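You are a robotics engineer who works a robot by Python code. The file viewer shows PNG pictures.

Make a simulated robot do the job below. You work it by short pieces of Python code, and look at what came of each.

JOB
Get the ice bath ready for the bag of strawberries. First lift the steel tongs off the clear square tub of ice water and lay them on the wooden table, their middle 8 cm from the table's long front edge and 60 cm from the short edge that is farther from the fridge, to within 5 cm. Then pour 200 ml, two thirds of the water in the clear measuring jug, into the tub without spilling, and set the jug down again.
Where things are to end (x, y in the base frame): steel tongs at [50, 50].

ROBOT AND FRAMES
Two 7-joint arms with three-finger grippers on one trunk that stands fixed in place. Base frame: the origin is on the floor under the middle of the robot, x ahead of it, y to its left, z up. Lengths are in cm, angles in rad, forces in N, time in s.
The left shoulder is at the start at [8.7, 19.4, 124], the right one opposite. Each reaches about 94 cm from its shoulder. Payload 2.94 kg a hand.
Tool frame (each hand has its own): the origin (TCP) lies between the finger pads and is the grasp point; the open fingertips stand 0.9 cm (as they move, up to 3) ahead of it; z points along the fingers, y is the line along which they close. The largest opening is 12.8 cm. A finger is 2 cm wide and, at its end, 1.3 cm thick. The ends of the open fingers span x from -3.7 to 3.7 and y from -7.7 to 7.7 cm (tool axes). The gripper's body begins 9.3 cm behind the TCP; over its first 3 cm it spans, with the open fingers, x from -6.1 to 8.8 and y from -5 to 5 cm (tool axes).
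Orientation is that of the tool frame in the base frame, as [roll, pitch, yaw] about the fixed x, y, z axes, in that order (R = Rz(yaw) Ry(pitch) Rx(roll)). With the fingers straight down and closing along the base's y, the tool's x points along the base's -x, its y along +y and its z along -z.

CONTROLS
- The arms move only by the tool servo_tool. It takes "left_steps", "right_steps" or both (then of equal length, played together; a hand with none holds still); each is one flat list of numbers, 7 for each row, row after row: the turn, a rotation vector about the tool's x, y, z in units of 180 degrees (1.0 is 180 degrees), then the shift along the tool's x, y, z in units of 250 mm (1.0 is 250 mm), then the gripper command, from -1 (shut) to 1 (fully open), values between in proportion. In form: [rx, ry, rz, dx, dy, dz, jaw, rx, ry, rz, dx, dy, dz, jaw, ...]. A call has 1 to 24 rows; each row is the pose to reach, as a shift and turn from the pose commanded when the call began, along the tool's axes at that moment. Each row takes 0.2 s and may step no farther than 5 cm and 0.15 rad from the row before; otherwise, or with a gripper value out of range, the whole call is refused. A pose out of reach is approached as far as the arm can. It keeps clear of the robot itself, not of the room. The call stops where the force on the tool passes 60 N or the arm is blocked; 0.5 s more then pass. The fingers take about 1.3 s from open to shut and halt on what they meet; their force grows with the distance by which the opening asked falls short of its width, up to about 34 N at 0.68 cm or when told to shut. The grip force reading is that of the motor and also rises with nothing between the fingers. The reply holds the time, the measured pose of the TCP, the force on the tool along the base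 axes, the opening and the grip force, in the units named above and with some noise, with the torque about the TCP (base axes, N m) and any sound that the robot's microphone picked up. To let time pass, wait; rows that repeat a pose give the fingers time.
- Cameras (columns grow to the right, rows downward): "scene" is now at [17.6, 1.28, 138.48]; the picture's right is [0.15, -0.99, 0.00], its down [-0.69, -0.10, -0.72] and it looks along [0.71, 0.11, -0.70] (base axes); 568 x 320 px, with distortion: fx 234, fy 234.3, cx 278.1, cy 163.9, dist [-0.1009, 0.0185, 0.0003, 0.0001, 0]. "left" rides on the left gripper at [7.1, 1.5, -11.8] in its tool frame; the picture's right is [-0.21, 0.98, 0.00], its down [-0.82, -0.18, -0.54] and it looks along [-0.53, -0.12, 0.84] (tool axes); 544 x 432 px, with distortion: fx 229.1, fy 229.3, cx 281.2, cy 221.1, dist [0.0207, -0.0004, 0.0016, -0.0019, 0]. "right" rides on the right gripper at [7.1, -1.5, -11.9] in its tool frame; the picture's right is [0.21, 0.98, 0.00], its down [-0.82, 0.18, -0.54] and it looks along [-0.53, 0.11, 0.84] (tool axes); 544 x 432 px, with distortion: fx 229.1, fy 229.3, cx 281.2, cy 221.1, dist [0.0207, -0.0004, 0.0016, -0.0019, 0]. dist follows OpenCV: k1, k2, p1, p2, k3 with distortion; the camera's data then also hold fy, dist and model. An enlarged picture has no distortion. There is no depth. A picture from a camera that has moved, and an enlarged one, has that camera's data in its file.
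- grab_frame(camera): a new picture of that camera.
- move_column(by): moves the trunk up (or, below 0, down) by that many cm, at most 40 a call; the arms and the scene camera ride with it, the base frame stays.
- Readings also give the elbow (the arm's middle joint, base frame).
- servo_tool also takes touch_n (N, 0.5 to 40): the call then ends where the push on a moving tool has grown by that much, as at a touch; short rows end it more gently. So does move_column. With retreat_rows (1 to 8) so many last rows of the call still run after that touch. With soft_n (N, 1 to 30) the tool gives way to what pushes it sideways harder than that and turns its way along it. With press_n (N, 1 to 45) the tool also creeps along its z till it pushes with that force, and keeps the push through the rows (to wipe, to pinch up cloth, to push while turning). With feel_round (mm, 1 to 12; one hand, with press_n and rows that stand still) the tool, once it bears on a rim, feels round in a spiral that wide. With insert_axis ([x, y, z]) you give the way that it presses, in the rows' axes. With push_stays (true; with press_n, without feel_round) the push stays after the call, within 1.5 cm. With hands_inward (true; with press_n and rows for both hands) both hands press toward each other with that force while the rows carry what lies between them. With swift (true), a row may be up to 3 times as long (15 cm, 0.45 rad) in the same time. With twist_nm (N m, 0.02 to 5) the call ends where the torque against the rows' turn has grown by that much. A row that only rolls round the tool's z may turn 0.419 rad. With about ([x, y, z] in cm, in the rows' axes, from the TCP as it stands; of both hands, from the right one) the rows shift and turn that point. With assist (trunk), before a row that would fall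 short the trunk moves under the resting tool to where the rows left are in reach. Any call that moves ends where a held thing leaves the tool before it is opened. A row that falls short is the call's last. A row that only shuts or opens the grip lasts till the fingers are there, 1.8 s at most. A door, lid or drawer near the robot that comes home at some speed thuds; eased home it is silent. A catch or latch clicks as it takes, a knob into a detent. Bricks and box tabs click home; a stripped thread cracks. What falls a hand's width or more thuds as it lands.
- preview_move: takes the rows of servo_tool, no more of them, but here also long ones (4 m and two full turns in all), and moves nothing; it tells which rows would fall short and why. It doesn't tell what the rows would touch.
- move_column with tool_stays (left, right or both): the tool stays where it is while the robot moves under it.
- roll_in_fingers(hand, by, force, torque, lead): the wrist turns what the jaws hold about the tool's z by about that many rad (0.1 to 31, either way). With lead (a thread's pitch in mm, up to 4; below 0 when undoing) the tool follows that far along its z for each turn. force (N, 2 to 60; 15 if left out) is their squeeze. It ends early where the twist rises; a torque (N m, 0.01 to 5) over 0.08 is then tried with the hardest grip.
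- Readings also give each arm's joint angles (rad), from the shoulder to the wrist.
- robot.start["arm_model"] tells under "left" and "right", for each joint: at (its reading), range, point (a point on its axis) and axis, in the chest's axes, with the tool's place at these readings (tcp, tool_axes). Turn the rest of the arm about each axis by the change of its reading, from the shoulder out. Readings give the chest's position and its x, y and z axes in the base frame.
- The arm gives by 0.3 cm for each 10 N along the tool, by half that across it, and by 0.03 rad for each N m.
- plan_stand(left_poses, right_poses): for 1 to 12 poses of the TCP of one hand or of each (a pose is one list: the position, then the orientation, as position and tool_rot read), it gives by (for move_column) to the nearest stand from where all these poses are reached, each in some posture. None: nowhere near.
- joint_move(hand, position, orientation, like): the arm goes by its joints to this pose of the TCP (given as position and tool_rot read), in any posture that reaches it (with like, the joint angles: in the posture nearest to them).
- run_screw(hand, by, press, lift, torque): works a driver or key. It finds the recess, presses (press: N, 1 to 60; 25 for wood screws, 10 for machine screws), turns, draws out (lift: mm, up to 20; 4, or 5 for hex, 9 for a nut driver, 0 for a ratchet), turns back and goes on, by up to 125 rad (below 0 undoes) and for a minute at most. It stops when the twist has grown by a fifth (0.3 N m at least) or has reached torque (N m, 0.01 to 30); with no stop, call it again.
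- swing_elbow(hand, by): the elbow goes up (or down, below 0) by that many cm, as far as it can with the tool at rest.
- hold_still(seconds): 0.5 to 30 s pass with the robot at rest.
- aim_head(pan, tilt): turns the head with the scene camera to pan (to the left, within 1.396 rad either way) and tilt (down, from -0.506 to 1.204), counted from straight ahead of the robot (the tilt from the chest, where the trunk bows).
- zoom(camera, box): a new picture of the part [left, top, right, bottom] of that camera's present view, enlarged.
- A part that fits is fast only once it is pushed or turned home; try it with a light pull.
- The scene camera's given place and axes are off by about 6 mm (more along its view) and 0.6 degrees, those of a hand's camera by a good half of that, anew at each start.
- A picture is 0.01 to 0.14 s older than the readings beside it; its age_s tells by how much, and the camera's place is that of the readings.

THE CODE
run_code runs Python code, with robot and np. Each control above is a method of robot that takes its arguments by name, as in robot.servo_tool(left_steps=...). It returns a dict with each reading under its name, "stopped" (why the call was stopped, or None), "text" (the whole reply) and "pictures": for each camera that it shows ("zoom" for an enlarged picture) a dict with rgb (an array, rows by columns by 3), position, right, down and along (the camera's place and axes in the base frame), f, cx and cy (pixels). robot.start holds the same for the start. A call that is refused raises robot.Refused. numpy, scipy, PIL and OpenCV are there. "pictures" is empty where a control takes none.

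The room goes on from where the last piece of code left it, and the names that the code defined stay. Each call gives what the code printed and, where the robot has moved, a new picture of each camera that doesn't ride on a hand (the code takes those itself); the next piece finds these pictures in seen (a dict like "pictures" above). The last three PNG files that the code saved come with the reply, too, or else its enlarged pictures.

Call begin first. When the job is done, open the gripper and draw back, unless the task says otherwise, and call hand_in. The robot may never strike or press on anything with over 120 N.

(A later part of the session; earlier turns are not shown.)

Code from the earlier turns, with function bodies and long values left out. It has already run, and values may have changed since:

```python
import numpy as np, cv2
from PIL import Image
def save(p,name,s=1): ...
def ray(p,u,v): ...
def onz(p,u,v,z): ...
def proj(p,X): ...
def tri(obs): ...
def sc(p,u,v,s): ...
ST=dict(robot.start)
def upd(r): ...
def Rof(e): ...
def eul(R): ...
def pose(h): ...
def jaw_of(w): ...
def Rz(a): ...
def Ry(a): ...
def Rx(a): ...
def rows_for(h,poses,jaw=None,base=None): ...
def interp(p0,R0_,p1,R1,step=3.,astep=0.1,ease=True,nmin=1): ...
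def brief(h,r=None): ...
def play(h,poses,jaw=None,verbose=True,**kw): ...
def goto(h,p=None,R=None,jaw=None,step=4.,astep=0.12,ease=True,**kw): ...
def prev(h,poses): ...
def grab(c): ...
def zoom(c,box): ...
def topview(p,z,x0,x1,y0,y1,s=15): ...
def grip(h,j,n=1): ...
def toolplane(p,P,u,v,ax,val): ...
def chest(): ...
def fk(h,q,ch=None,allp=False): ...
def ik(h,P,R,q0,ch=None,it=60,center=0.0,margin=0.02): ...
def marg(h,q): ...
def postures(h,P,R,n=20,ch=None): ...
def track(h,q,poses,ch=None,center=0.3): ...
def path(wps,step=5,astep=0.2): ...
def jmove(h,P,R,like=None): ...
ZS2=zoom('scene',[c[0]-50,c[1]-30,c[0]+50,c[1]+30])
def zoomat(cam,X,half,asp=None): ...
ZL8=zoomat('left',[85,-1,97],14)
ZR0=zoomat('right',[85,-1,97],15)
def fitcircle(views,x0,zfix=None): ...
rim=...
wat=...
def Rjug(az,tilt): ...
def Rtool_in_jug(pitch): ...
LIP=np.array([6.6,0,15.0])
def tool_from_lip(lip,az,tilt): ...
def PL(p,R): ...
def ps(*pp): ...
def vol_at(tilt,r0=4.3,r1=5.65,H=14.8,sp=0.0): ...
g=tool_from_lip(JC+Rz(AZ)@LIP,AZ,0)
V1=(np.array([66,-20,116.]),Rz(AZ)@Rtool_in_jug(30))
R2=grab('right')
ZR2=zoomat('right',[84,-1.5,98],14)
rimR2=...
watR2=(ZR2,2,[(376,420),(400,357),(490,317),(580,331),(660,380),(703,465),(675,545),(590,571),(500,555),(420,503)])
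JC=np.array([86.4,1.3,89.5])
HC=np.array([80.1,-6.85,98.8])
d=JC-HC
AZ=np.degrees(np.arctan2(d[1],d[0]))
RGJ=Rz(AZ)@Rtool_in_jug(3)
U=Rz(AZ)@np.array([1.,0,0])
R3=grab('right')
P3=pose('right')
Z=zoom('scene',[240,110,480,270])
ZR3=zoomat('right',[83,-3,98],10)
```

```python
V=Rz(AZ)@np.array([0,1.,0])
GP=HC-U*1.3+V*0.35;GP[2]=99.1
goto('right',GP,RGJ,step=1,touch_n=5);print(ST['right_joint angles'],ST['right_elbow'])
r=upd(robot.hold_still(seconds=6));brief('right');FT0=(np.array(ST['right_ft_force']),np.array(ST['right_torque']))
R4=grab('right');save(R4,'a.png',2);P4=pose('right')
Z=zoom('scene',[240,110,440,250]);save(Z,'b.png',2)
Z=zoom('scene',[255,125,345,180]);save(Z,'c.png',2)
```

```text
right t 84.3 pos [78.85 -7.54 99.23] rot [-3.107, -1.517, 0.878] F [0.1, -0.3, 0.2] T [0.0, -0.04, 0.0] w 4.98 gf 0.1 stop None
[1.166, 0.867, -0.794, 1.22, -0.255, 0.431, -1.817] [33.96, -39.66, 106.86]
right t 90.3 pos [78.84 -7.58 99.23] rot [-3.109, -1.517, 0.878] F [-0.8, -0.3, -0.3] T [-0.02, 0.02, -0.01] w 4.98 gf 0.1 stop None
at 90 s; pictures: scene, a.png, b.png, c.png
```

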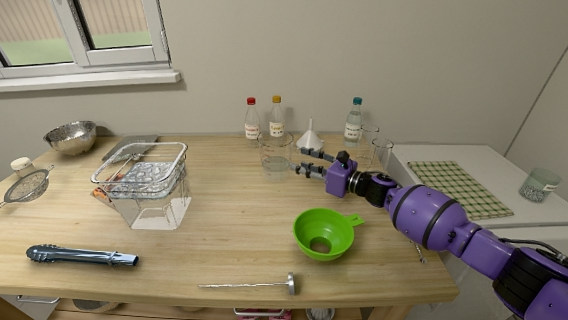

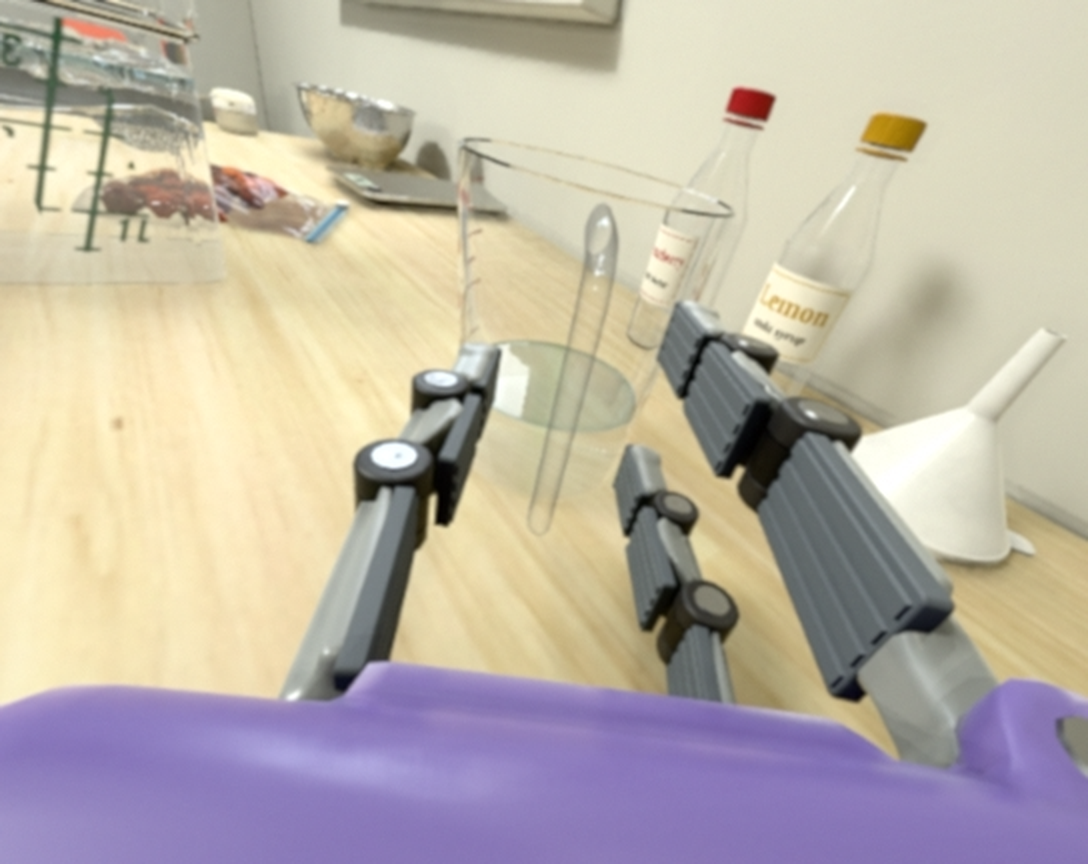

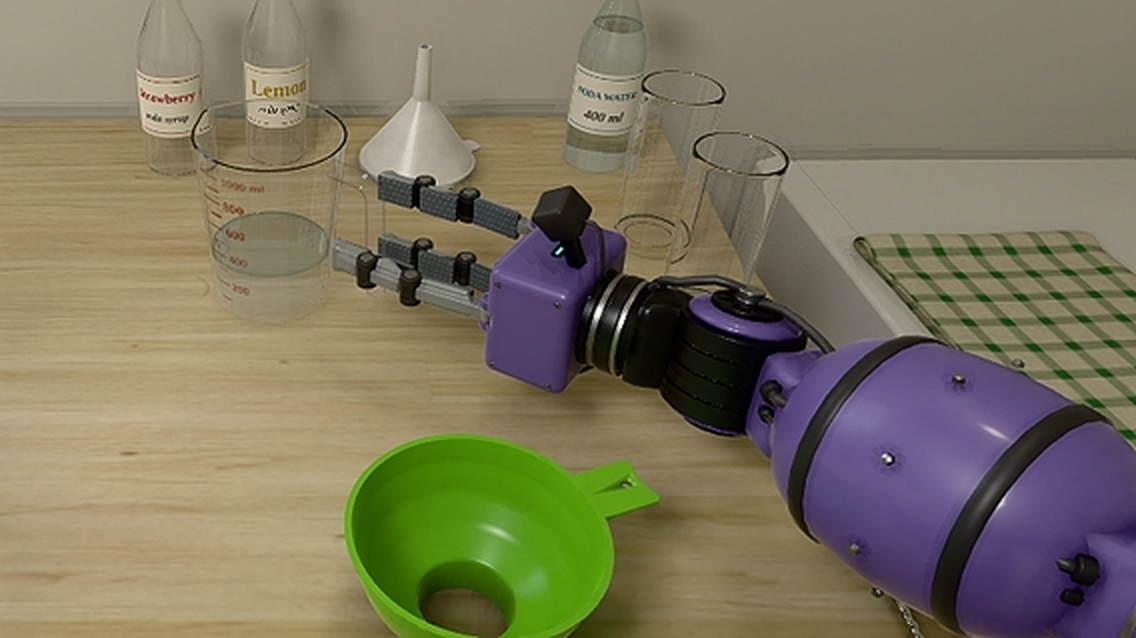

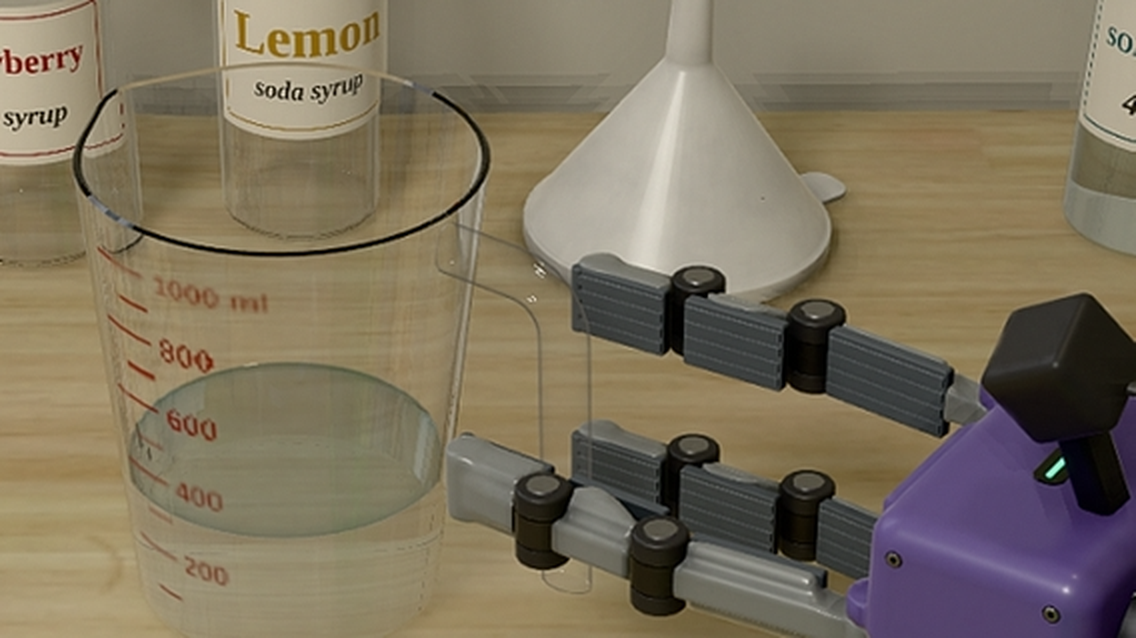

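```python
for u,v in [(540,522),(563,420),(586,330),(597,270)]:
    print(toolplane(R4,P4,(u+.5)/2-.5,(v+.5)/2-.5,2,1.4))
grip('right',jaw_of(2.0),2)
R5=grab('right');save(R5,'a.png',2)
Z=zoom('right',[230,110,350,290]);save(Z,'b.png',2)
```

```text
[-5.27  0.53  1.4 ]
[-0.59  0.42  1.4 ]
[2.59 0.42 1.4 ]
[4.32 0.31 1.4 ]
right t 91.3 pos [78.84 -7.58 99.23] rot [-3.109, -1.517, 0.878] F [0.3, -1.1, 0.1] T [0.01, 0.01, 0.01] w 2.02 gf 0.1 stop None
at 91 s; pictures: scene, a.png, b.png
```

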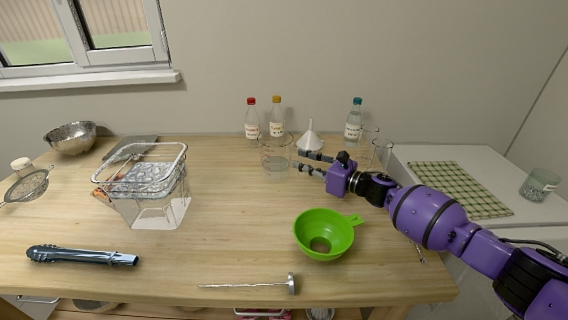

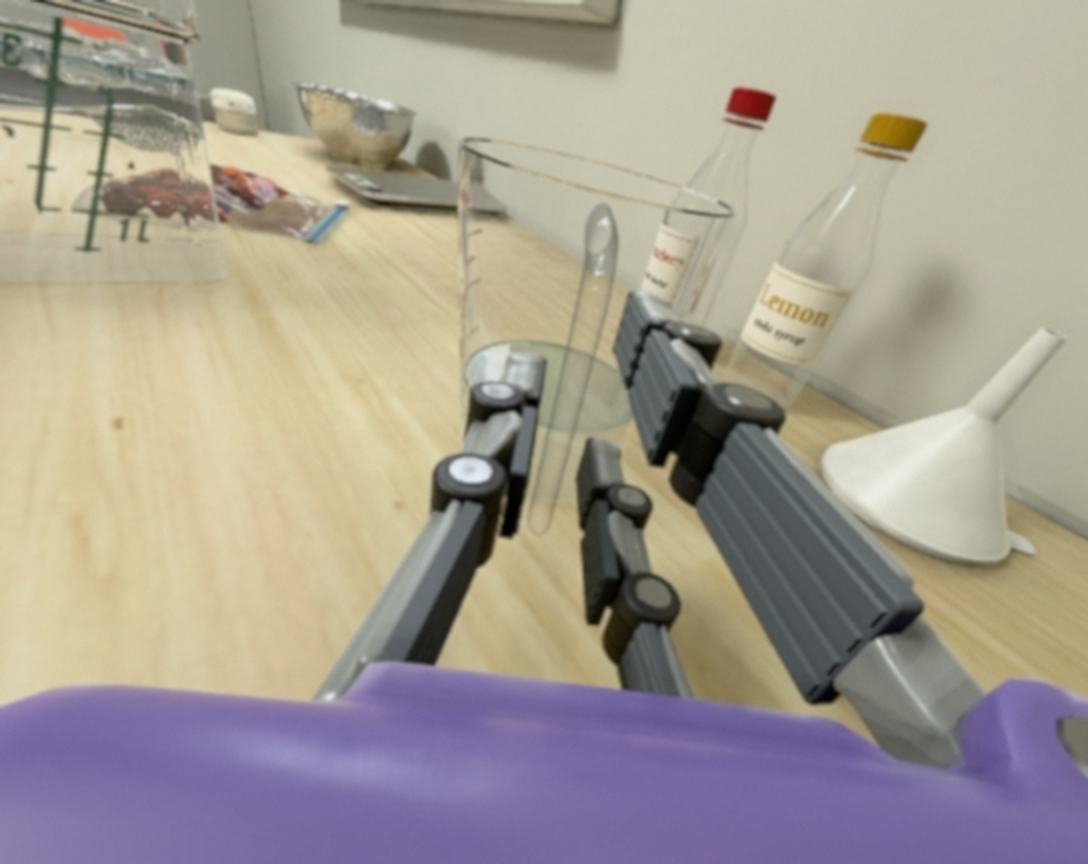

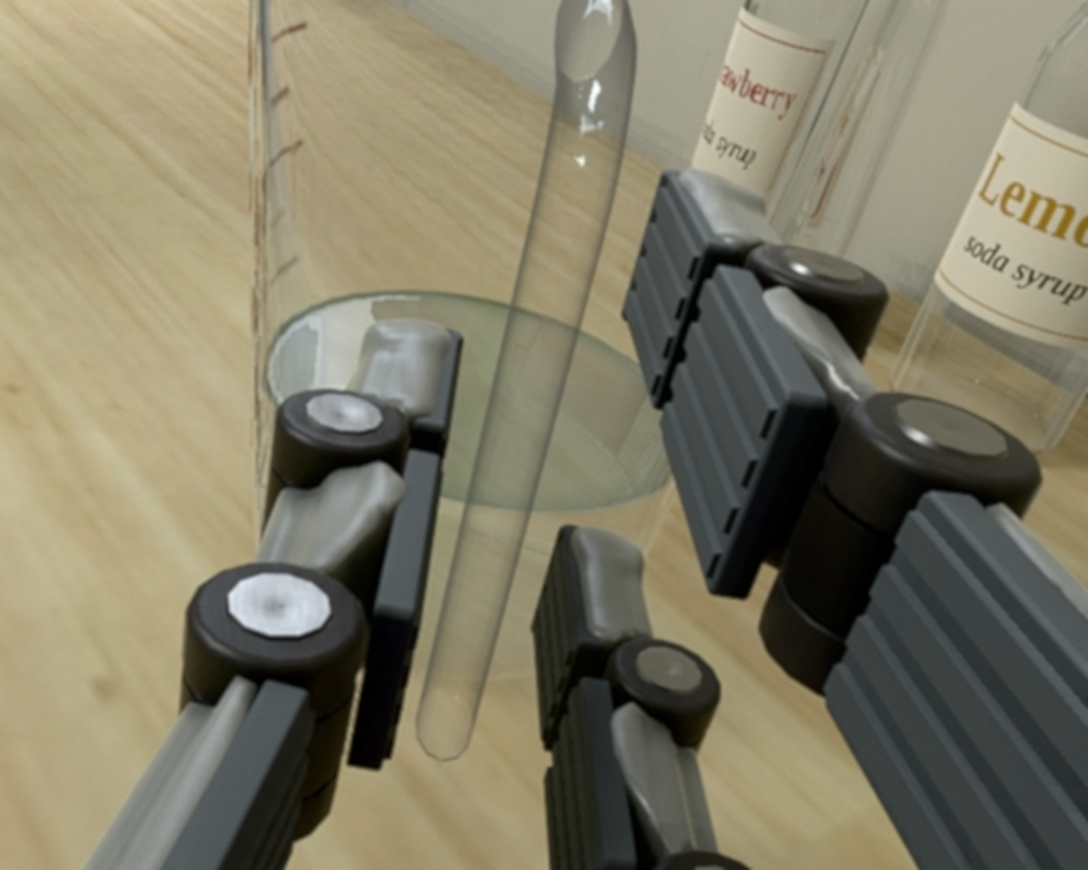

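```python
grip('right',jaw_of(1.1),2);grip('right',-1,3)
R6=grab('right');P6=pose('right');ZG0=zoom('right',[210,50,390,280])
goto('right',P6[0]+[0,0,2.5],P6[1],step=0.6)
upd(robot.hold_still(seconds=3));brief('right')
ZG1=zoom('right',[210,50,390,280])
Image.fromarray(np.hstack([ZG0['rgb'],ZG1['rgb']])).resize((1632,648)).save('a.png')
Z=zoom('scene',[245,120,355,190]);save(Z,'c.png',2)
```

```text
right t 92.3 pos [78.84 -7.58 99.23] rot [-3.121, -1.516, 0.89] F [-1.2, 0.0, -0.7] T [-0.03, -0.01, 0.0] w 1.19 gf 2.0 stop None
right t 93.5 pos [78.85 -7.58 99.23] rot [-3.112, -1.517, 0.881] F [0.3, -1.1, -0.7] T [0.0, 0.02, -0.02] w 1.19 gf 33.2 stop None
right t 95.5 pos [ 78.99  -7.68 101.9 ] rot [3.131, -1.516, 0.921] F [-0.3, -0.8, 2.5] T [-0.21, -0.21, -0.1] w 1.13 gf 21.4 stop None
right t 98.5 pos [ 78.96  -7.66 101.9 ] rot [3.086, -1.515, 0.965] F [1.9, -0.2, 1.9] T [-0.05, -0.1, -0.11] w 1.13 gf 33.7 stop None
at 98 s; pictures: scene, a.png, c.png
```

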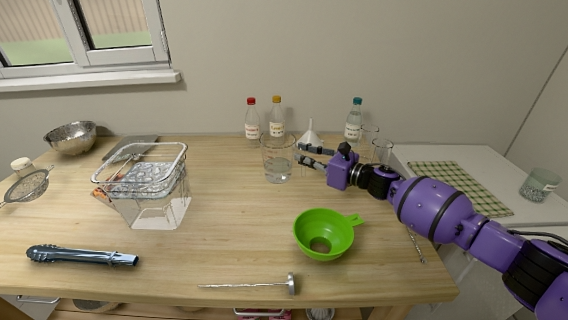

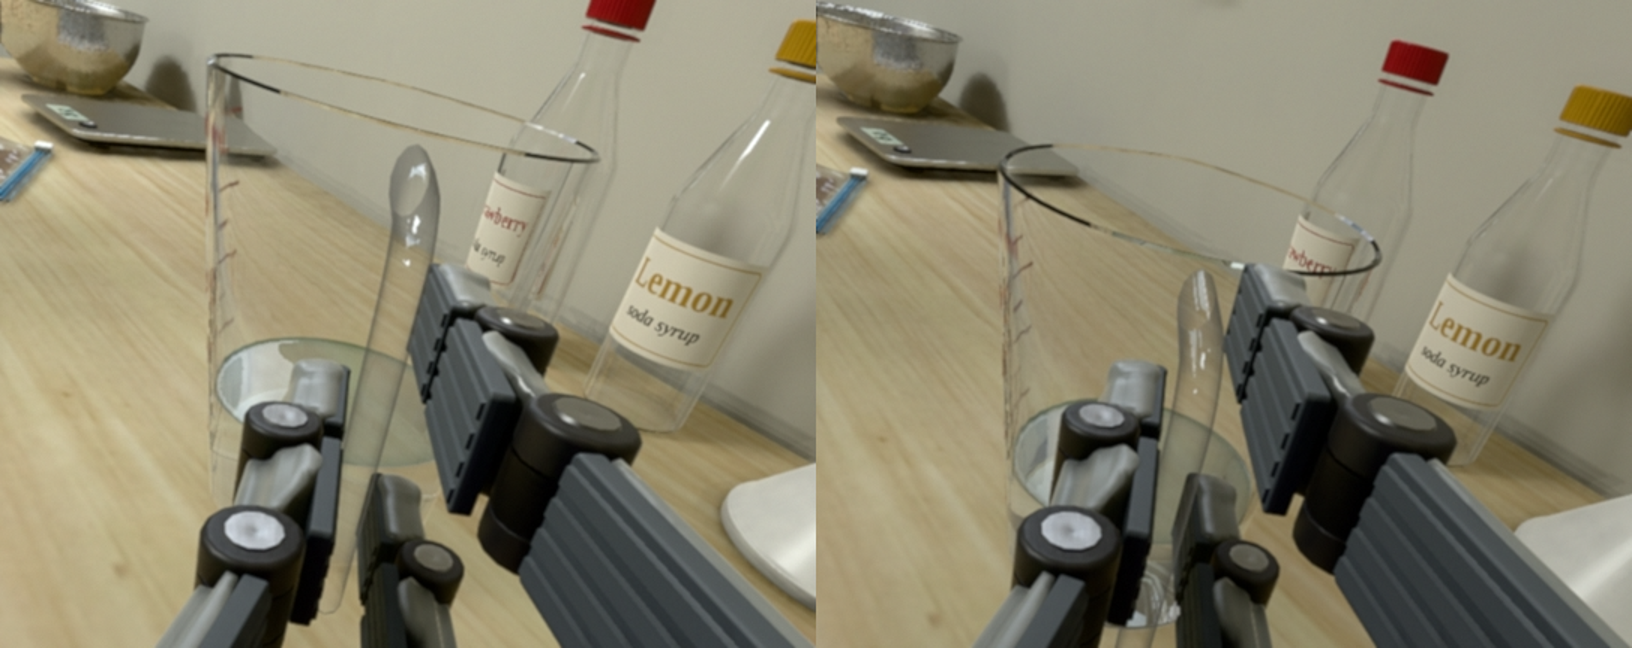

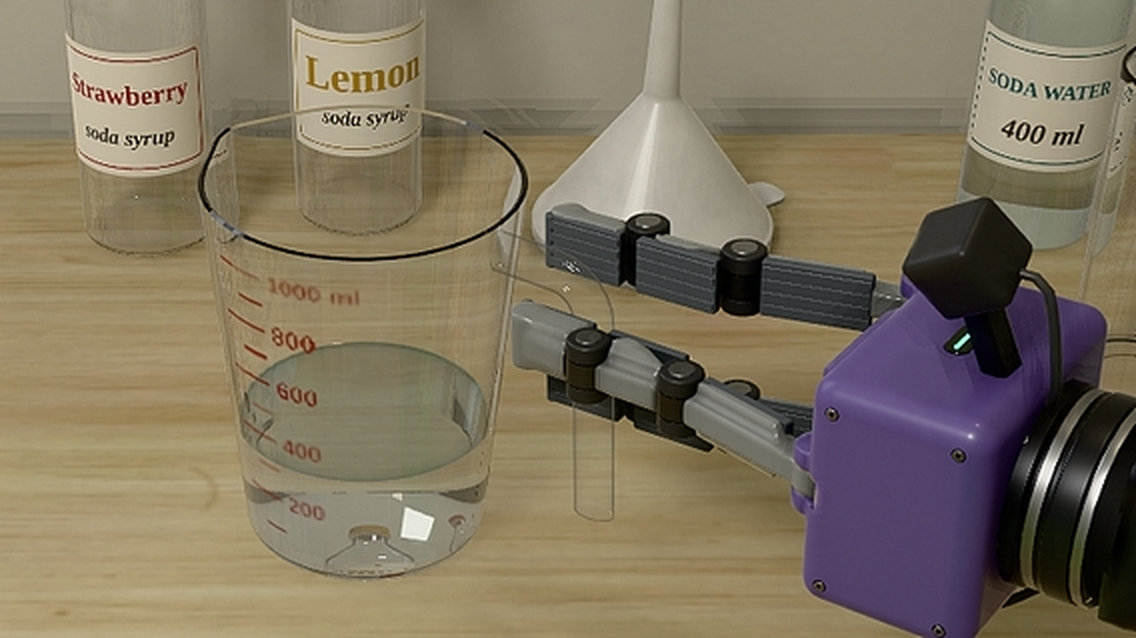

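```python
print(ST['text'])
ZA=Z
for i in range(4):
    upd(robot.hold_still(seconds=0.5));brief('right')
ZG2=zoom('right',[210,50,390,280]);ZB=zoom('scene',[245,120,355,190])
save(ZG2,'a.png',2);save(ZB,'b.png',2)
print(fitcircle([(ZA,2,[(201,185),(230,226),(300,252),(380,259),(470,242),(525,185),(490,133),(420,108)])],[86,1,104,5.8],104.5))
for z in (104,104.5,105,105.5): print(z,fitcircle([(ZA,2,[(203,195),(230,226),(300,252),(380,259),(470,242),(525,185),(490,133),(420,108)])],[86,1,104,5.8],z)[0],fitcircle([rim[2]],[86,1,104,5.8],z)[0])
```

```text
time_s: 98.5
left_position: [42.01, 51.79, 126.17]
left_tool_rot: [-3.14, -0.008, -3.142]
left_ft_force: [-0.1, -0.7, 0.2]
left_mean force: [-0.05, 0.04, 0.03]
left_torque: [0.0, 0.01, -0.03]
left_grip_width: 12.79
left_gripper_force: 0.0
left_joint angles: [1.15, 2.128, -0.504, 1.593, 2.056, -1.81, 0.086]
left_elbow: [9.51, 51.93, 140.89]
right_position: [78.96, -7.66, 101.9]
right_tool_rot: [3.086, -1.515, 0.965]
right_ft_force: [1.9, -0.2, 1.9]
right_mean force: [1.53, -0.53, 1.52]
right_torque: [-0.05, -0.1, -0.11]
right_grip_width: 1.13
right_gripper_force: 33.7
right_joint angles: [1.194, 0.915, -0.813, 1.278, -0.26, 0.391, -1.765]
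right_elbow: [34.08, -40.27, 108.86]
trunk travel left (down, up): [-45.0, 9.7]
chest position: [4.34, -0.09, 124.15]
chest axes: [[0.9115, 0.0, -0.4112], [0.0, 1.0, 0.0], [0.4112, 0.0, 0.9115]]
head pan, tilt: [0.0, 0.6]
right t 99.0 pos [ 78.96  -7.66 101.9 ] rot [3.086, -1.515, 0.965] F [1.7, -0.9, 2.0] T [-0.05, -0.05, -0.13] w 1.13 gf 34.0 stop None
right t 99.5 pos [ 78.97  -7.66 101.9 ] rot [3.088, -1.516, 0.964] F [1.5, -1.2, 2.2] T [-0.06, -0.04, -0.11] w 1.13 gf 33.9 stop None
right t 100.0 pos [ 78.97  -7.66 101.9 ] rot [3.088, -1.516, 0.964] F [1.6, -1.3, 2.7] T [-0.06, -0.06, -0.1] w 1.13 gf 33.8 stop None
right t 100.5 pos [ 78.97  -7.66 101.9 ] rot [3.085, -1.515, 0.963] F [1.9, -0.6, 0.6] T [-0.07, -0.08, -0.1] w 1.13 gf 33.6 stop None
(array([ 84.19,   0.16, 108.21,   5.73]), np.float64(0.08362638355945151))
104 [ 85.11   0.16 104.13   5.81] [ 85.8    0.9  103.87   5.76]
104.5 [ 84.19   0.16 104.53   5.73] [ 84.86   0.89 104.     5.68]
105 [ 83.26   0.16 106.11   5.65] [ 83.93   0.88 104.     5.6 ]
105.5 [ 82.33   0.15 104.52   5.57] [ 82.99   0.87 238.62   5.52]
at 100 s; pictures: scene, a.png, b.png
```

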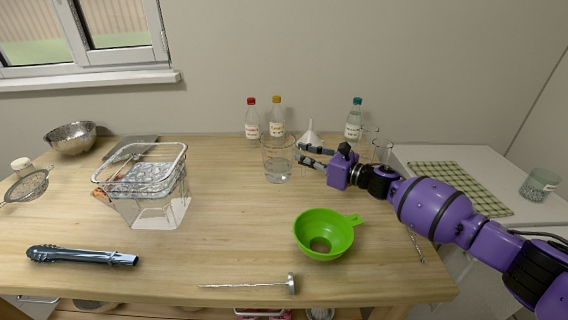

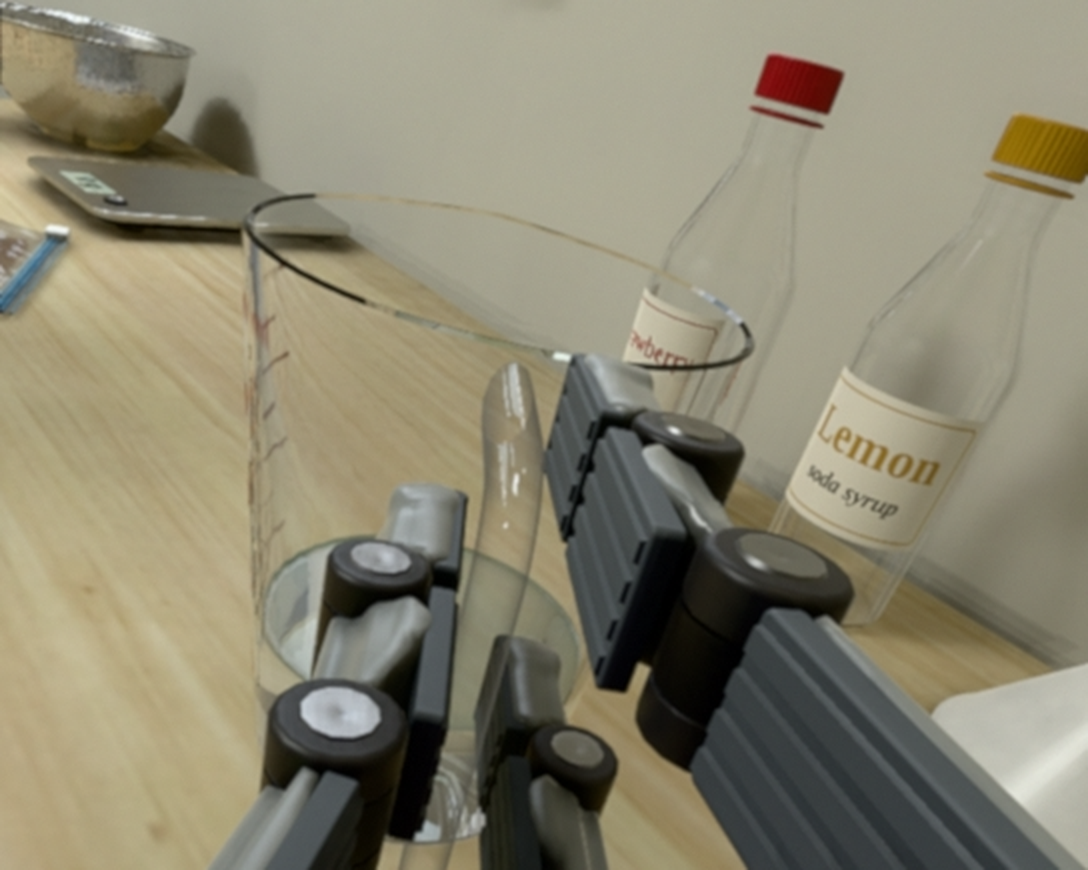

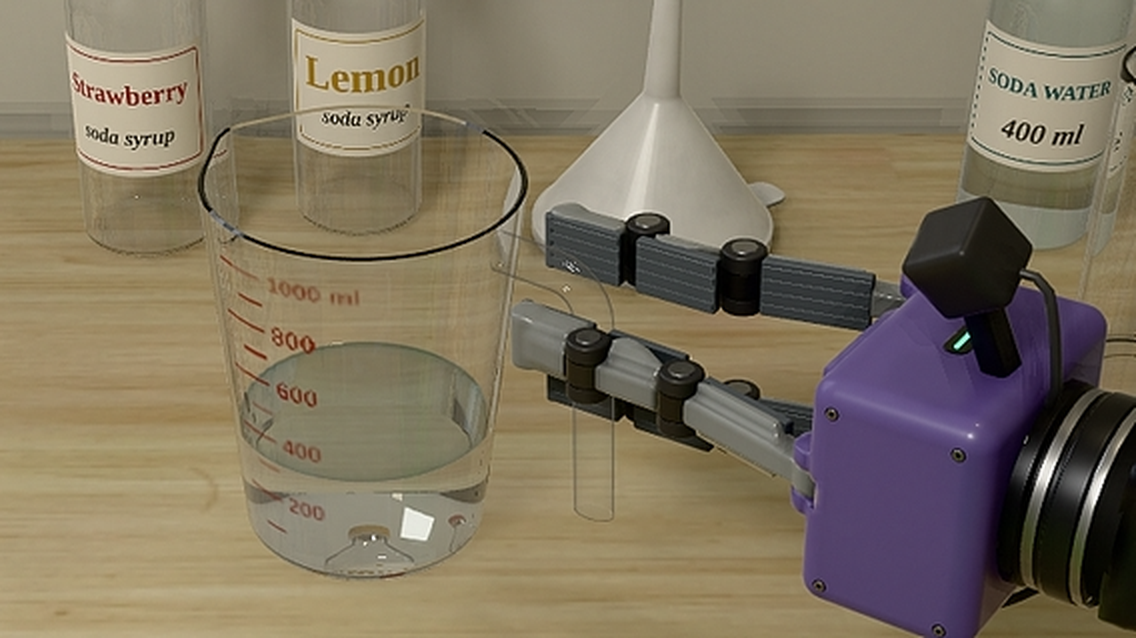

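```python
grip('right',jaw_of(1.7),2);grip('right',jaw_of(4.5),2)
P=pose('right')
goto('right',P[0]-U*6+[0,0,1],P[1],step=1.5)
goto('right',[70,-17,112],Rz(AZ)@Rtool_in_jug(15),step=3)
ZS3=zoomat('scene',[85,-1,97],16);save(ZS3,'a.png',2)
ZR7=zoomat('right',[85,-1,99],15);save(ZR7,'b.png',2)
# knuckle positions in tool frame from an earlier open-hand picture
PV=(R2['position']-V1[1]@np.array([7.1,-1.5,-11.9]),V1[1])
for u,v,x in [(176,289,1.2),(55,365,1.2),(706,310,3.9),(614,432,-1.5),(672,522,-1.5)]:
    print(toolplane(R2,PV,(u+.5)/1.5-.5,(v+.5)/1.5-.5,0,x))
```

```text
right t 101.3 pos [ 78.82  -7.66 101.81] rot [3.085, -1.515, 0.964] F [0.3, 1.0, 0.1] T [0.0, -0.02, -0.02] w 1.69 gf 0.3 stop None
right t 102.2 pos [ 78.82  -7.66 101.82] rot [3.085, -1.515, 0.968] F [0.8, -0.2, 0.4] T [0.0, 0.03, 0.0] w 4.49 gf 0.0 stop None
right t 103.9 pos [ 75.32 -12.46 102.87] rot [3.091, -1.513, 0.96] F [-0.3, 0.6, -0.2] T [0.0, -0.02, 0.03] w 4.49 gf 0.0 stop None
right t 105.7 pos [ 70.11 -17.05 111.84] rot [3.139, -1.312, 0.915] F [-0.4, 0.1, 0.3] T [0.03, 0.0, -0.03] w 4.49 gf 0.0 stop None
[ 1.2  -7.49 -2.69]
[ 1.2  -7.71 -6.29]
[ 3.9   8.27 -2.51]
[-1.5   8.05 -2.79]
[-1.5   8.18 -6.18]
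at 106 s; pictures: scene, a.png, b.png
```

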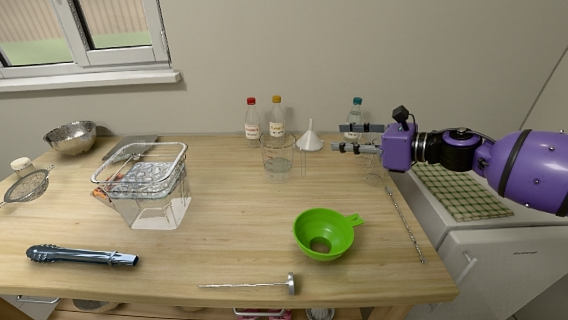

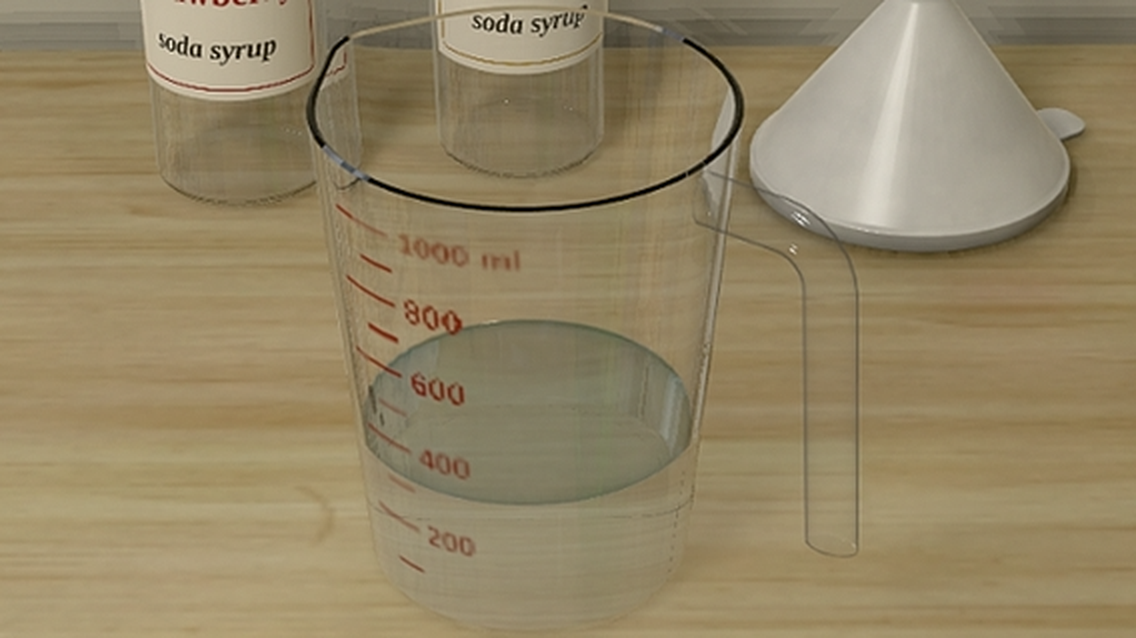

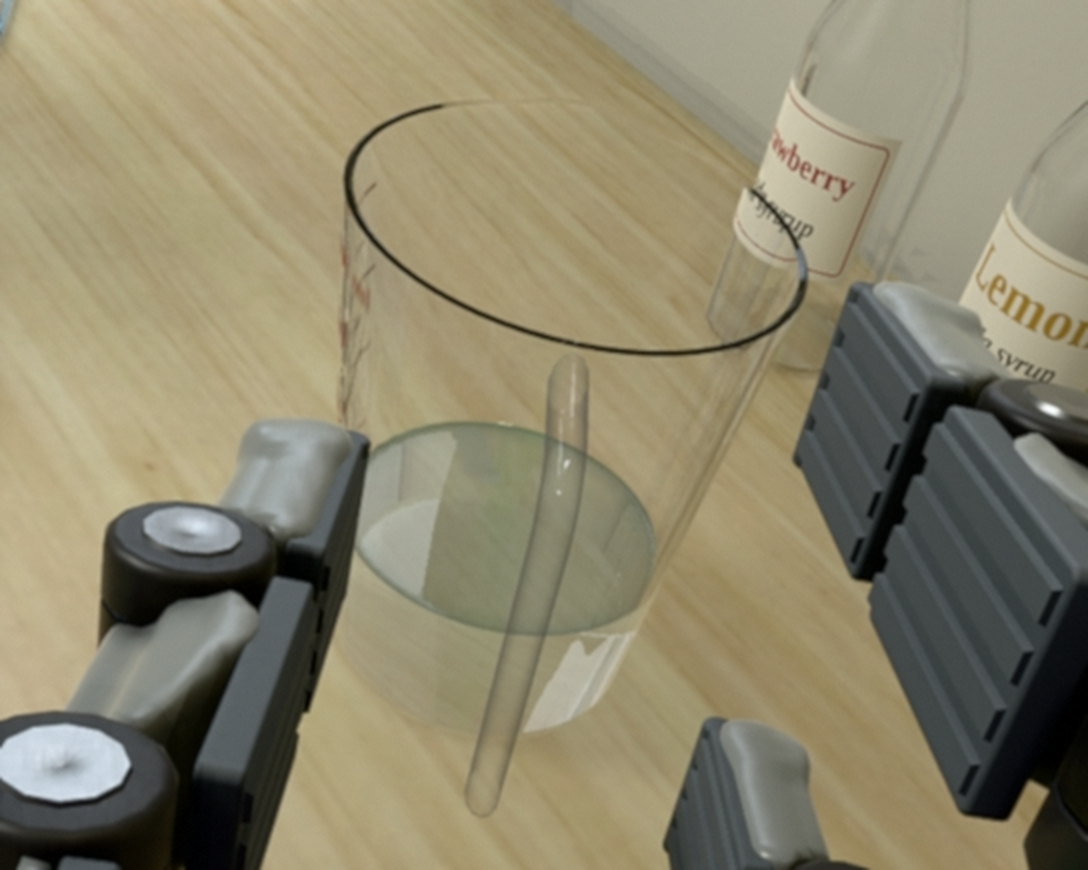

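```python
rimR7=(ZR7,2,[(348,180),(372,237),(440,292),(520,328),(620,351),(700,351),(770,331),(804,280),(785,228),(372,135),(420,111)])
rimS3=(ZS3,2,[(311,110),(330,153),(400,191),(525,210),(640,196),(715,157),(741,103),(720,62),(680,37)])
print(fitcircle([rimR7],[86,1,104,5.8],104.5),fitcircle([rimR2],[86,1,104,5.8],104.5))
print(fitcircle([rimS3],[86,1,104,5.8],104.5),fitcircle([rim[2]],[86,1,104,5.8],104.5))
print(onz(*sc(ZR7,482,795,2),94),onz(*sc(ZR2,501,738,2),94),onz(*sc(ZS3,832,545,2),94),onz(*sc(ZS2,770,526,2),94))
JC=np.array([85.6,0.5,89.5])
for az in (-38,-30,-25,-20,-15):
  for pit in (8,15,22):
    R=Rz(az)@Rtool_in_jug(pit);p=JC+[0,0,7.2]
    q,e1,e2=ik('right',p,R,[1.3,0.5,-0.8,0.8,1.0,1.0,-1],center=0.2)
    print(az,pit,round(e1,2),round(e2,3),q,fk('right',q,allp=True)[2][[3,5]].ravel(),ps((p,R)))
```

```text
(array([ 85.87,   0.63, 104.  ,   5.9 ]), np.float64(0.03466496326340174)) (array([ 86.74,   1.25, 102.98,   5.89]), np.float64(0.06687307638806583))
(array([ 84.11,   0.19, 104.  ,   5.72]), np.float64(0.0497463462508021)) (array([ 84.86,   0.89, 104.  ,   5.68]), np.float64(0.14027717630976078))
[79.52 -7.98 94.  ] [80.17 -7.05 94.  ] [78.43 -8.1  94.  ] [78.98 -7.17 94.  ]
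-38 8 2.04 0.018 [ 1.72 -0.17  0.25  0.05 -1.68 -1.18 -1.28] [ 39.53  -1.91 114.14  66.15  13.79 100.58] by: -30.0
-38 15 7.6 0.174 [ 1.85 -0.14  0.15  0.05 -1.41 -1.12 -1.27] [ 40.31  -1.11 118.6   68.34  14.91 108.77] by: -30.0
-38 22 0.26 0.002 [ 1.8  -0.13 -0.08  0.07 -1.02 -1.13 -1.48] [ 39.97  -1.31 116.67  68.02  13.9  105.69] by: -30.0
-30 8 0.0 0.0 [ 1.44 -0.15 -0.06  0.57 -1.38 -1.05 -1.58] [ 36.37  -4.48 105.21  65.19  12.29 100.01] by: -30.0
-30 15 0.0 0.0 [ 1.44 -0.09 -0.21  0.66 -1.05 -1.13 -1.72] [ 37.2   -5.91 105.36  65.69  12.   102.86] by: -30.0
-30 22 0.0 0.0 [ 1.48 -0.02 -0.35  0.7  -0.75 -1.21 -1.79] [ 38.6   -7.45 106.52  66.49  11.54 105.61] by: -30.0
-25 8 0.0 0.0 [ 1.34 -0.11 -0.15  0.75 -1.26 -0.99 -1.69] [ 35.24  -6.65 102.25  64.24  10.47 100.01] by: -30.0
-25 15 0.0 0.0 [ 1.36 -0.04 -0.28  0.81 -0.95 -1.09 -1.81] [ 36.55  -8.28 102.98  64.77  10.22 102.86] by: -30.0
-25 22 0.0 0.0 [ 1.42  0.04 -0.41  0.84 -0.66 -1.19 -1.87] [ 38.28  -9.94 104.57  65.6    9.83 105.61] by: -30.0
-20 8 0.0 0.0 [ 1.27 -0.07 -0.19  0.88 -1.18 -0.92 -1.79] [ 34.34  -8.5  100.26  63.46   8.57 100.01] by: -30.0
-20 15 0.0 0.0 [ 1.31  0.01 -0.33  0.93 -0.86 -1.04 -1.89] [ 36.04 -10.47 101.35  64.     8.37 102.86] by: -30.0
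-20 22 0.0 0.0 [ 1.37  0.1  -0.46  0.95 -0.57 -1.16 -1.93] [ 38.11 -12.39 103.33  64.87   8.05 105.61] by: -30.0
-15 8 0.0 0.0 [ 1.21 -0.03 -0.22  0.98 -1.09 -0.84 -1.87] [ 33.66 -10.31  98.8   62.84   6.61 100.01] by: -20.0
-15 15 0.0 0.0 [ 1.27  0.07 -0.38  1.02 -0.76 -0.99 -1.96] [ 35.8  -12.79 100.28  63.4    6.46 102.86] by: -30.0
-15 22 0.0 0.0 [ 1.34  0.17 -0.53  1.04 -0.46 -1.12 -1.97] [ 38.17 -14.96 102.72  64.29   6.22 105.61] by: -30.0
at 106 s; pictures: scene
```

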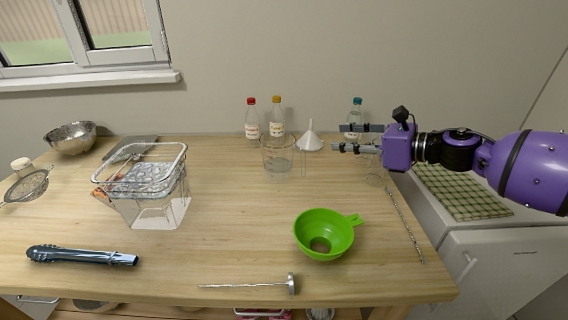

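```python
def body_TJ(delta,pitch,h=7.2,back=0.3):
    # tool pose in jug frame (x spout): approach azimuth = -90+delta
    R=Rz(-90+delta)@Rtool_in_jug(pitch)
    return np.array([0,0,h])-R[:,2]*back,R
def tfl(lip,az,tilt,TJ_):
    R=Rjug(az,tilt);return np.array(lip)+R@(TJ_[0]-LIP),R@TJ_[1]
def segdist(a,b,X):
    d=b-a;t=np.clip((X-a)@d/(d@d),0,1);return np.linalg.norm(X-(a+t[:,None]*d),axis=1)
th=np.linspace(0,2*np.pi,80)
FUN=np.c_[54.5+7.3*np.cos(th),-10.6+7.3*np.sin(th),np.full(80,97)]
def rrect(cx,cy,hw,r,n=200):
    t=np.linspace(0,2*np.pi,n,endpoint=False);c,s=np.cos(t),np.sin(t);k=(np.abs(c)**8+np.abs(s)**8)**(-1/8)
    return np.c_[cx+hw*k*c,cy+hw*k*s]
TUBRIM=np.c_[rrect(67.4,35.1,10.2,2),np.full(200,107.8)]
TJB=body_TJ(6,12)
SAZ=74
gB=tfl(JC+Rz(SAZ)@LIP,SAZ,0,TJB);print(gB)
for paz in (60,75,90):
    pp=[(gB[0]-gB[1][:,2]*9+[0,0,12],gB[1]),(gB[0]-gB[1][:,2]*8,gB[1]),gB,(gB[0]+[0,0,12],gB[1]),tfl([72,15,124],paz,0,TJB),tfl([68,33,119],paz,50,TJB),tfl([68,34,114],paz,78,TJB)]
    print(paz,robot.plan_stand(left_poses=[PL(*x) for x in pp])['text'])
    pth=path(pp)
    for q in postures('left',*pth[0],n=14):
        qs,w=track('left',q,pth)
        if w>0.5: continue
        k=np.argmin([np.linalg.norm(x[0]-gB[0]) for x in pth]);pts=fk('left',qs[k],allp=True)[2]
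        print(q,'marg',round(min(marg('left',x) for x in qs),2),'grasp elbow',pts[3],'tub',segdist(pts[3],pts[5],TUBRIM).min().round(1),'fun',segdist(pts[3],pts[5],FUN).min().round(1),qs[-1],fk('left',qs[-1],allp=True)[2][3],'min|q6|',np.abs(qs[:,5]).min().round(2))
```

```text
(array([85.31,  0.55, 96.76]), array([[ 0.2 , -0.17,  0.96],
       [-0.04, -0.98, -0.17],
       [ 0.98,  0.  , -0.21]]))
60 by: -10.0
[ 1.58  0.93 -1.2   1.84  0.02 -1.08 -1.62] marg 0.32 grasp elbow [ 41.29  29.36 110.66] tub 10.5 fun 10.9 [ 0.46  1.73 -0.14  1.96  0.18  0.2  -0.32] [ 14.88  55.12 127.63] min|q6| 0.0
75 by: -10.0
[ 1.07 -0.35  0.34  1.82 -0.14 -0.95  2.79] marg 0.03 grasp elbow [28.87  3.19 98.01] tub 21.2 fun 8.4 [ 2.44  0.08  2.3   2.14 -0.46 -1.9   2.4 ] [ 41.18   5.39 136.97] min|q6| 0.48
[ 1.81  0.98 -1.5   1.85  0.04 -1.07 -1.38] marg 0.27 grasp elbow [ 42.53  29.06 113.78] tub 10.0 fun 10.9 [ 0.99  1.79 -0.71  2.13 -0.3  -0.27  0.25] [ 17.18  54.2  130.38] min|q6| 0.27
[ 1.41  0.85 -0.96  1.84  0.   -1.08 -1.83] marg 0.28 grasp elbow [ 40.04  29.13 107.84] tub 11.3 fun 10.9 [ 0.67  1.68 -0.3   2.11  0.15 -0.26 -0.27] [ 16.72  54.87 126.15] min|q6| 0.26
90 by: -10.0
[ 1.44  0.86 -0.99  1.84  0.   -1.08 -1.8 ] marg 0.28 grasp elbow [ 40.23  29.19 108.24] tub 11.2 fun 10.9 [ 0.87  1.49 -0.4   2.18  0.23 -0.73 -0.43] [ 21.05  53.54 120.57] min|q6| 0.73
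[ 1.8   0.97 -1.49  1.85  0.04 -1.07 -1.39] marg 0.27 grasp elbow [ 42.48  29.08 113.66] tub 10.0 fun 10.9 [ 1.17  1.65 -0.8   2.2   0.07 -0.7  -0.13] [ 21.34  53.4  127.08] min|q6| 0.7
at 106 s; pictures: scene
```

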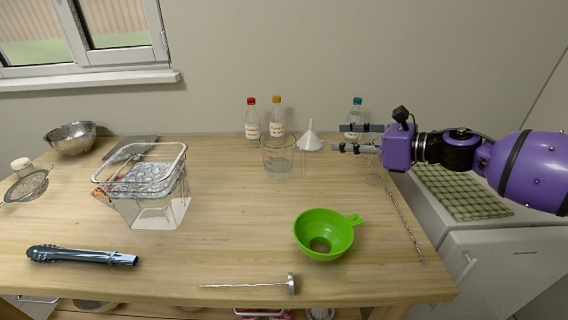

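```python
for h,q0 in (('left',[1.41,0.85,-0.96,1.84,0,-1.08,-1.83]),):
  for az in (-27,-20,-10,0):
    for back in (0,7):
        R=Rz(az)@Rtool_in_jug(12);p=JC+[0,0,7.2]-R[:,2]*(0.3+back)
        out=[]
        for q3 in (-2.0,-1.5,-1.0,-0.5,0):
            q=np.array(q0);
            for k in range(6):
                q[2]=q3;q,e1,e2=ik(h,p,R,q)
            pts=fk(h,q,allp=True)[2]
            out.append(f"[{q[2]:.1f} ez{pts[3][2]:.0f} tub{segdist(pts[3],pts[5],TUBRIM).min():.1f} fun{segdist(pts[3],pts[5],FUN).min():.1f}]")
        print(h,az,back,*out)
```

```text
left -27 0 [-1.9 ez122 tub7.5 fun17.4] [-1.4 ez114 tub6.3 fun17.4] [-1.0 ez108 tub7.9 fun17.4] [-0.7 ez103 tub10.0 fun17.4] [-0.4 ez99 tub12.0 fun17.4]
left -27 7 [-2.0 ez125 tub7.2 fun19.0] [-1.5 ez117 tub6.9 fun19.0] [-1.0 ez108 tub8.2 fun19.0] [-0.6 ez102 tub9.9 fun19.0] [-0.3 ez96 tub11.3 fun19.0]
left -20 0 [-2.0 ez122 tub9.5 fun14.6] [-1.5 ez115 tub7.9 fun14.6] [-1.0 ez107 tub9.6 fun14.6] [-0.6 ez101 tub12.8 fun14.6] [-0.2 ez96 tub15.7 fun14.5]
left -20 7 [-2.0 ez125 tub9.8 fun15.6] [-1.5 ez116 tub9.0 fun15.6] [-1.0 ez107 tub10.6 fun15.6] [-0.6 ez99 tub13.1 fun15.6] [-0.2 ez93 tub14.9 fun15.6]
left -10 0 [-2.0 ez122 tub12.3 fun10.9] [-1.5 ez115 tub10.0 fun10.9] [-1.0 ez106 tub12.0 fun10.9] [-0.5 ez99 tub16.3 fun10.9] [-0.1 ez95 tub19.7 fun10.6]
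left -10 7 [-2.0 ez125 tub13.0 fun11.0] [-1.5 ez116 tub11.3 fun11.0] [-1.0 ez106 tub13.5 fun11.0] [-0.6 ez97 tub17.6 fun11.0] [-0.2 ez92 tub20.0 fun11.0]
left 0 0 [-2.0 ez122 tub15.0 fun7.7] [-1.5 ez114 tub12.1 fun7.7] [-1.0 ez106 tub14.1 fun7.7] [-0.5 ez99 tub19.2 fun7.7] [-0.1 ez96 tub23.4 fun7.0]
left 0 7 [-2.0 ez124 tub16.0 fun7.3] [-1.5 ez115 tub12.9 fun7.3] [-1.0 ez105 tub15.7 fun7.3] [-0.5 ez96 tub21.5 fun7.3] [-0.1 ez92 tub25.1 fun7.2]
at 106 s; pictures: none, as the robot has not moved
```

```python
JC=np.array([85.6,0.63,89.5])
def hpos(az): return JC+Rz(az)@np.array([-10.45,0,9.2])
RN=Rz(54)@Rtool_in_jug(10)
def cage(az): return hpos(az)-RN[:,2]*1.0+RN[:,1]*(-0.3)
goto('right',cage(53.8)-RN[:,2]*6+[0,0,1.5],RN,step=2.5,jaw=jaw_of(4))
goto('right',cage(53.8),RN,step=1.2,touch_n=5)
grip('right',jaw_of(2.2),1)
a=zoom('right',[210,50,390,280])
azs=np.linspace(53.8,76,16)[1:]
play('right',[(cage(x)+RN[:,1]*0.5*min(1,(i+1)/3),RN) for i,x in enumerate(azs)],touch_n=8)
print(ST['right_elbow'])
b=zoom('right',[190,50,420,280])
Image.fromarray(np.hstack([a['rgb'],b['rgb']])).resize((1632,648)).save('a.png')
Z=zoom('scene',[240,110,420,220]);save(Z,'c.png',2)
```

```text
right t 107.7 pos [ 74.92 -13.2  101.44] rot [-3.139, -1.395, 0.945] F [0.0, 0.2, 1.0] T [0.01, 0.0, -0.04] w 3.97 gf 0.0 stop None
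right t 111.0 pos [78.68 -8.46 98.88] rot [-3.13, -1.397, 0.925] F [0.4, 0.7, 0.0] T [0.0, 0.02, -0.04] w 3.97 gf 0.0 stop None
right t 111.8 pos [78.68 -8.46 98.87] rot [-3.128, -1.396, 0.927] F [-0.1, 0.2, -0.1] T [0.0, 0.01, 0.0] w 2.15 gf 0.2 stop None
right t 115.1 pos [ 82.7  -10.37  98.91] rot [-3.129, -1.397, 0.928] F [-0.2, 0.6, 0.0] T [-0.02, 0.04, -0.01] w 2.15 gf 0.1 stop None
[36.81, -38.23, 110.9]
at 115 s; pictures: scene, a.png, c.png
```

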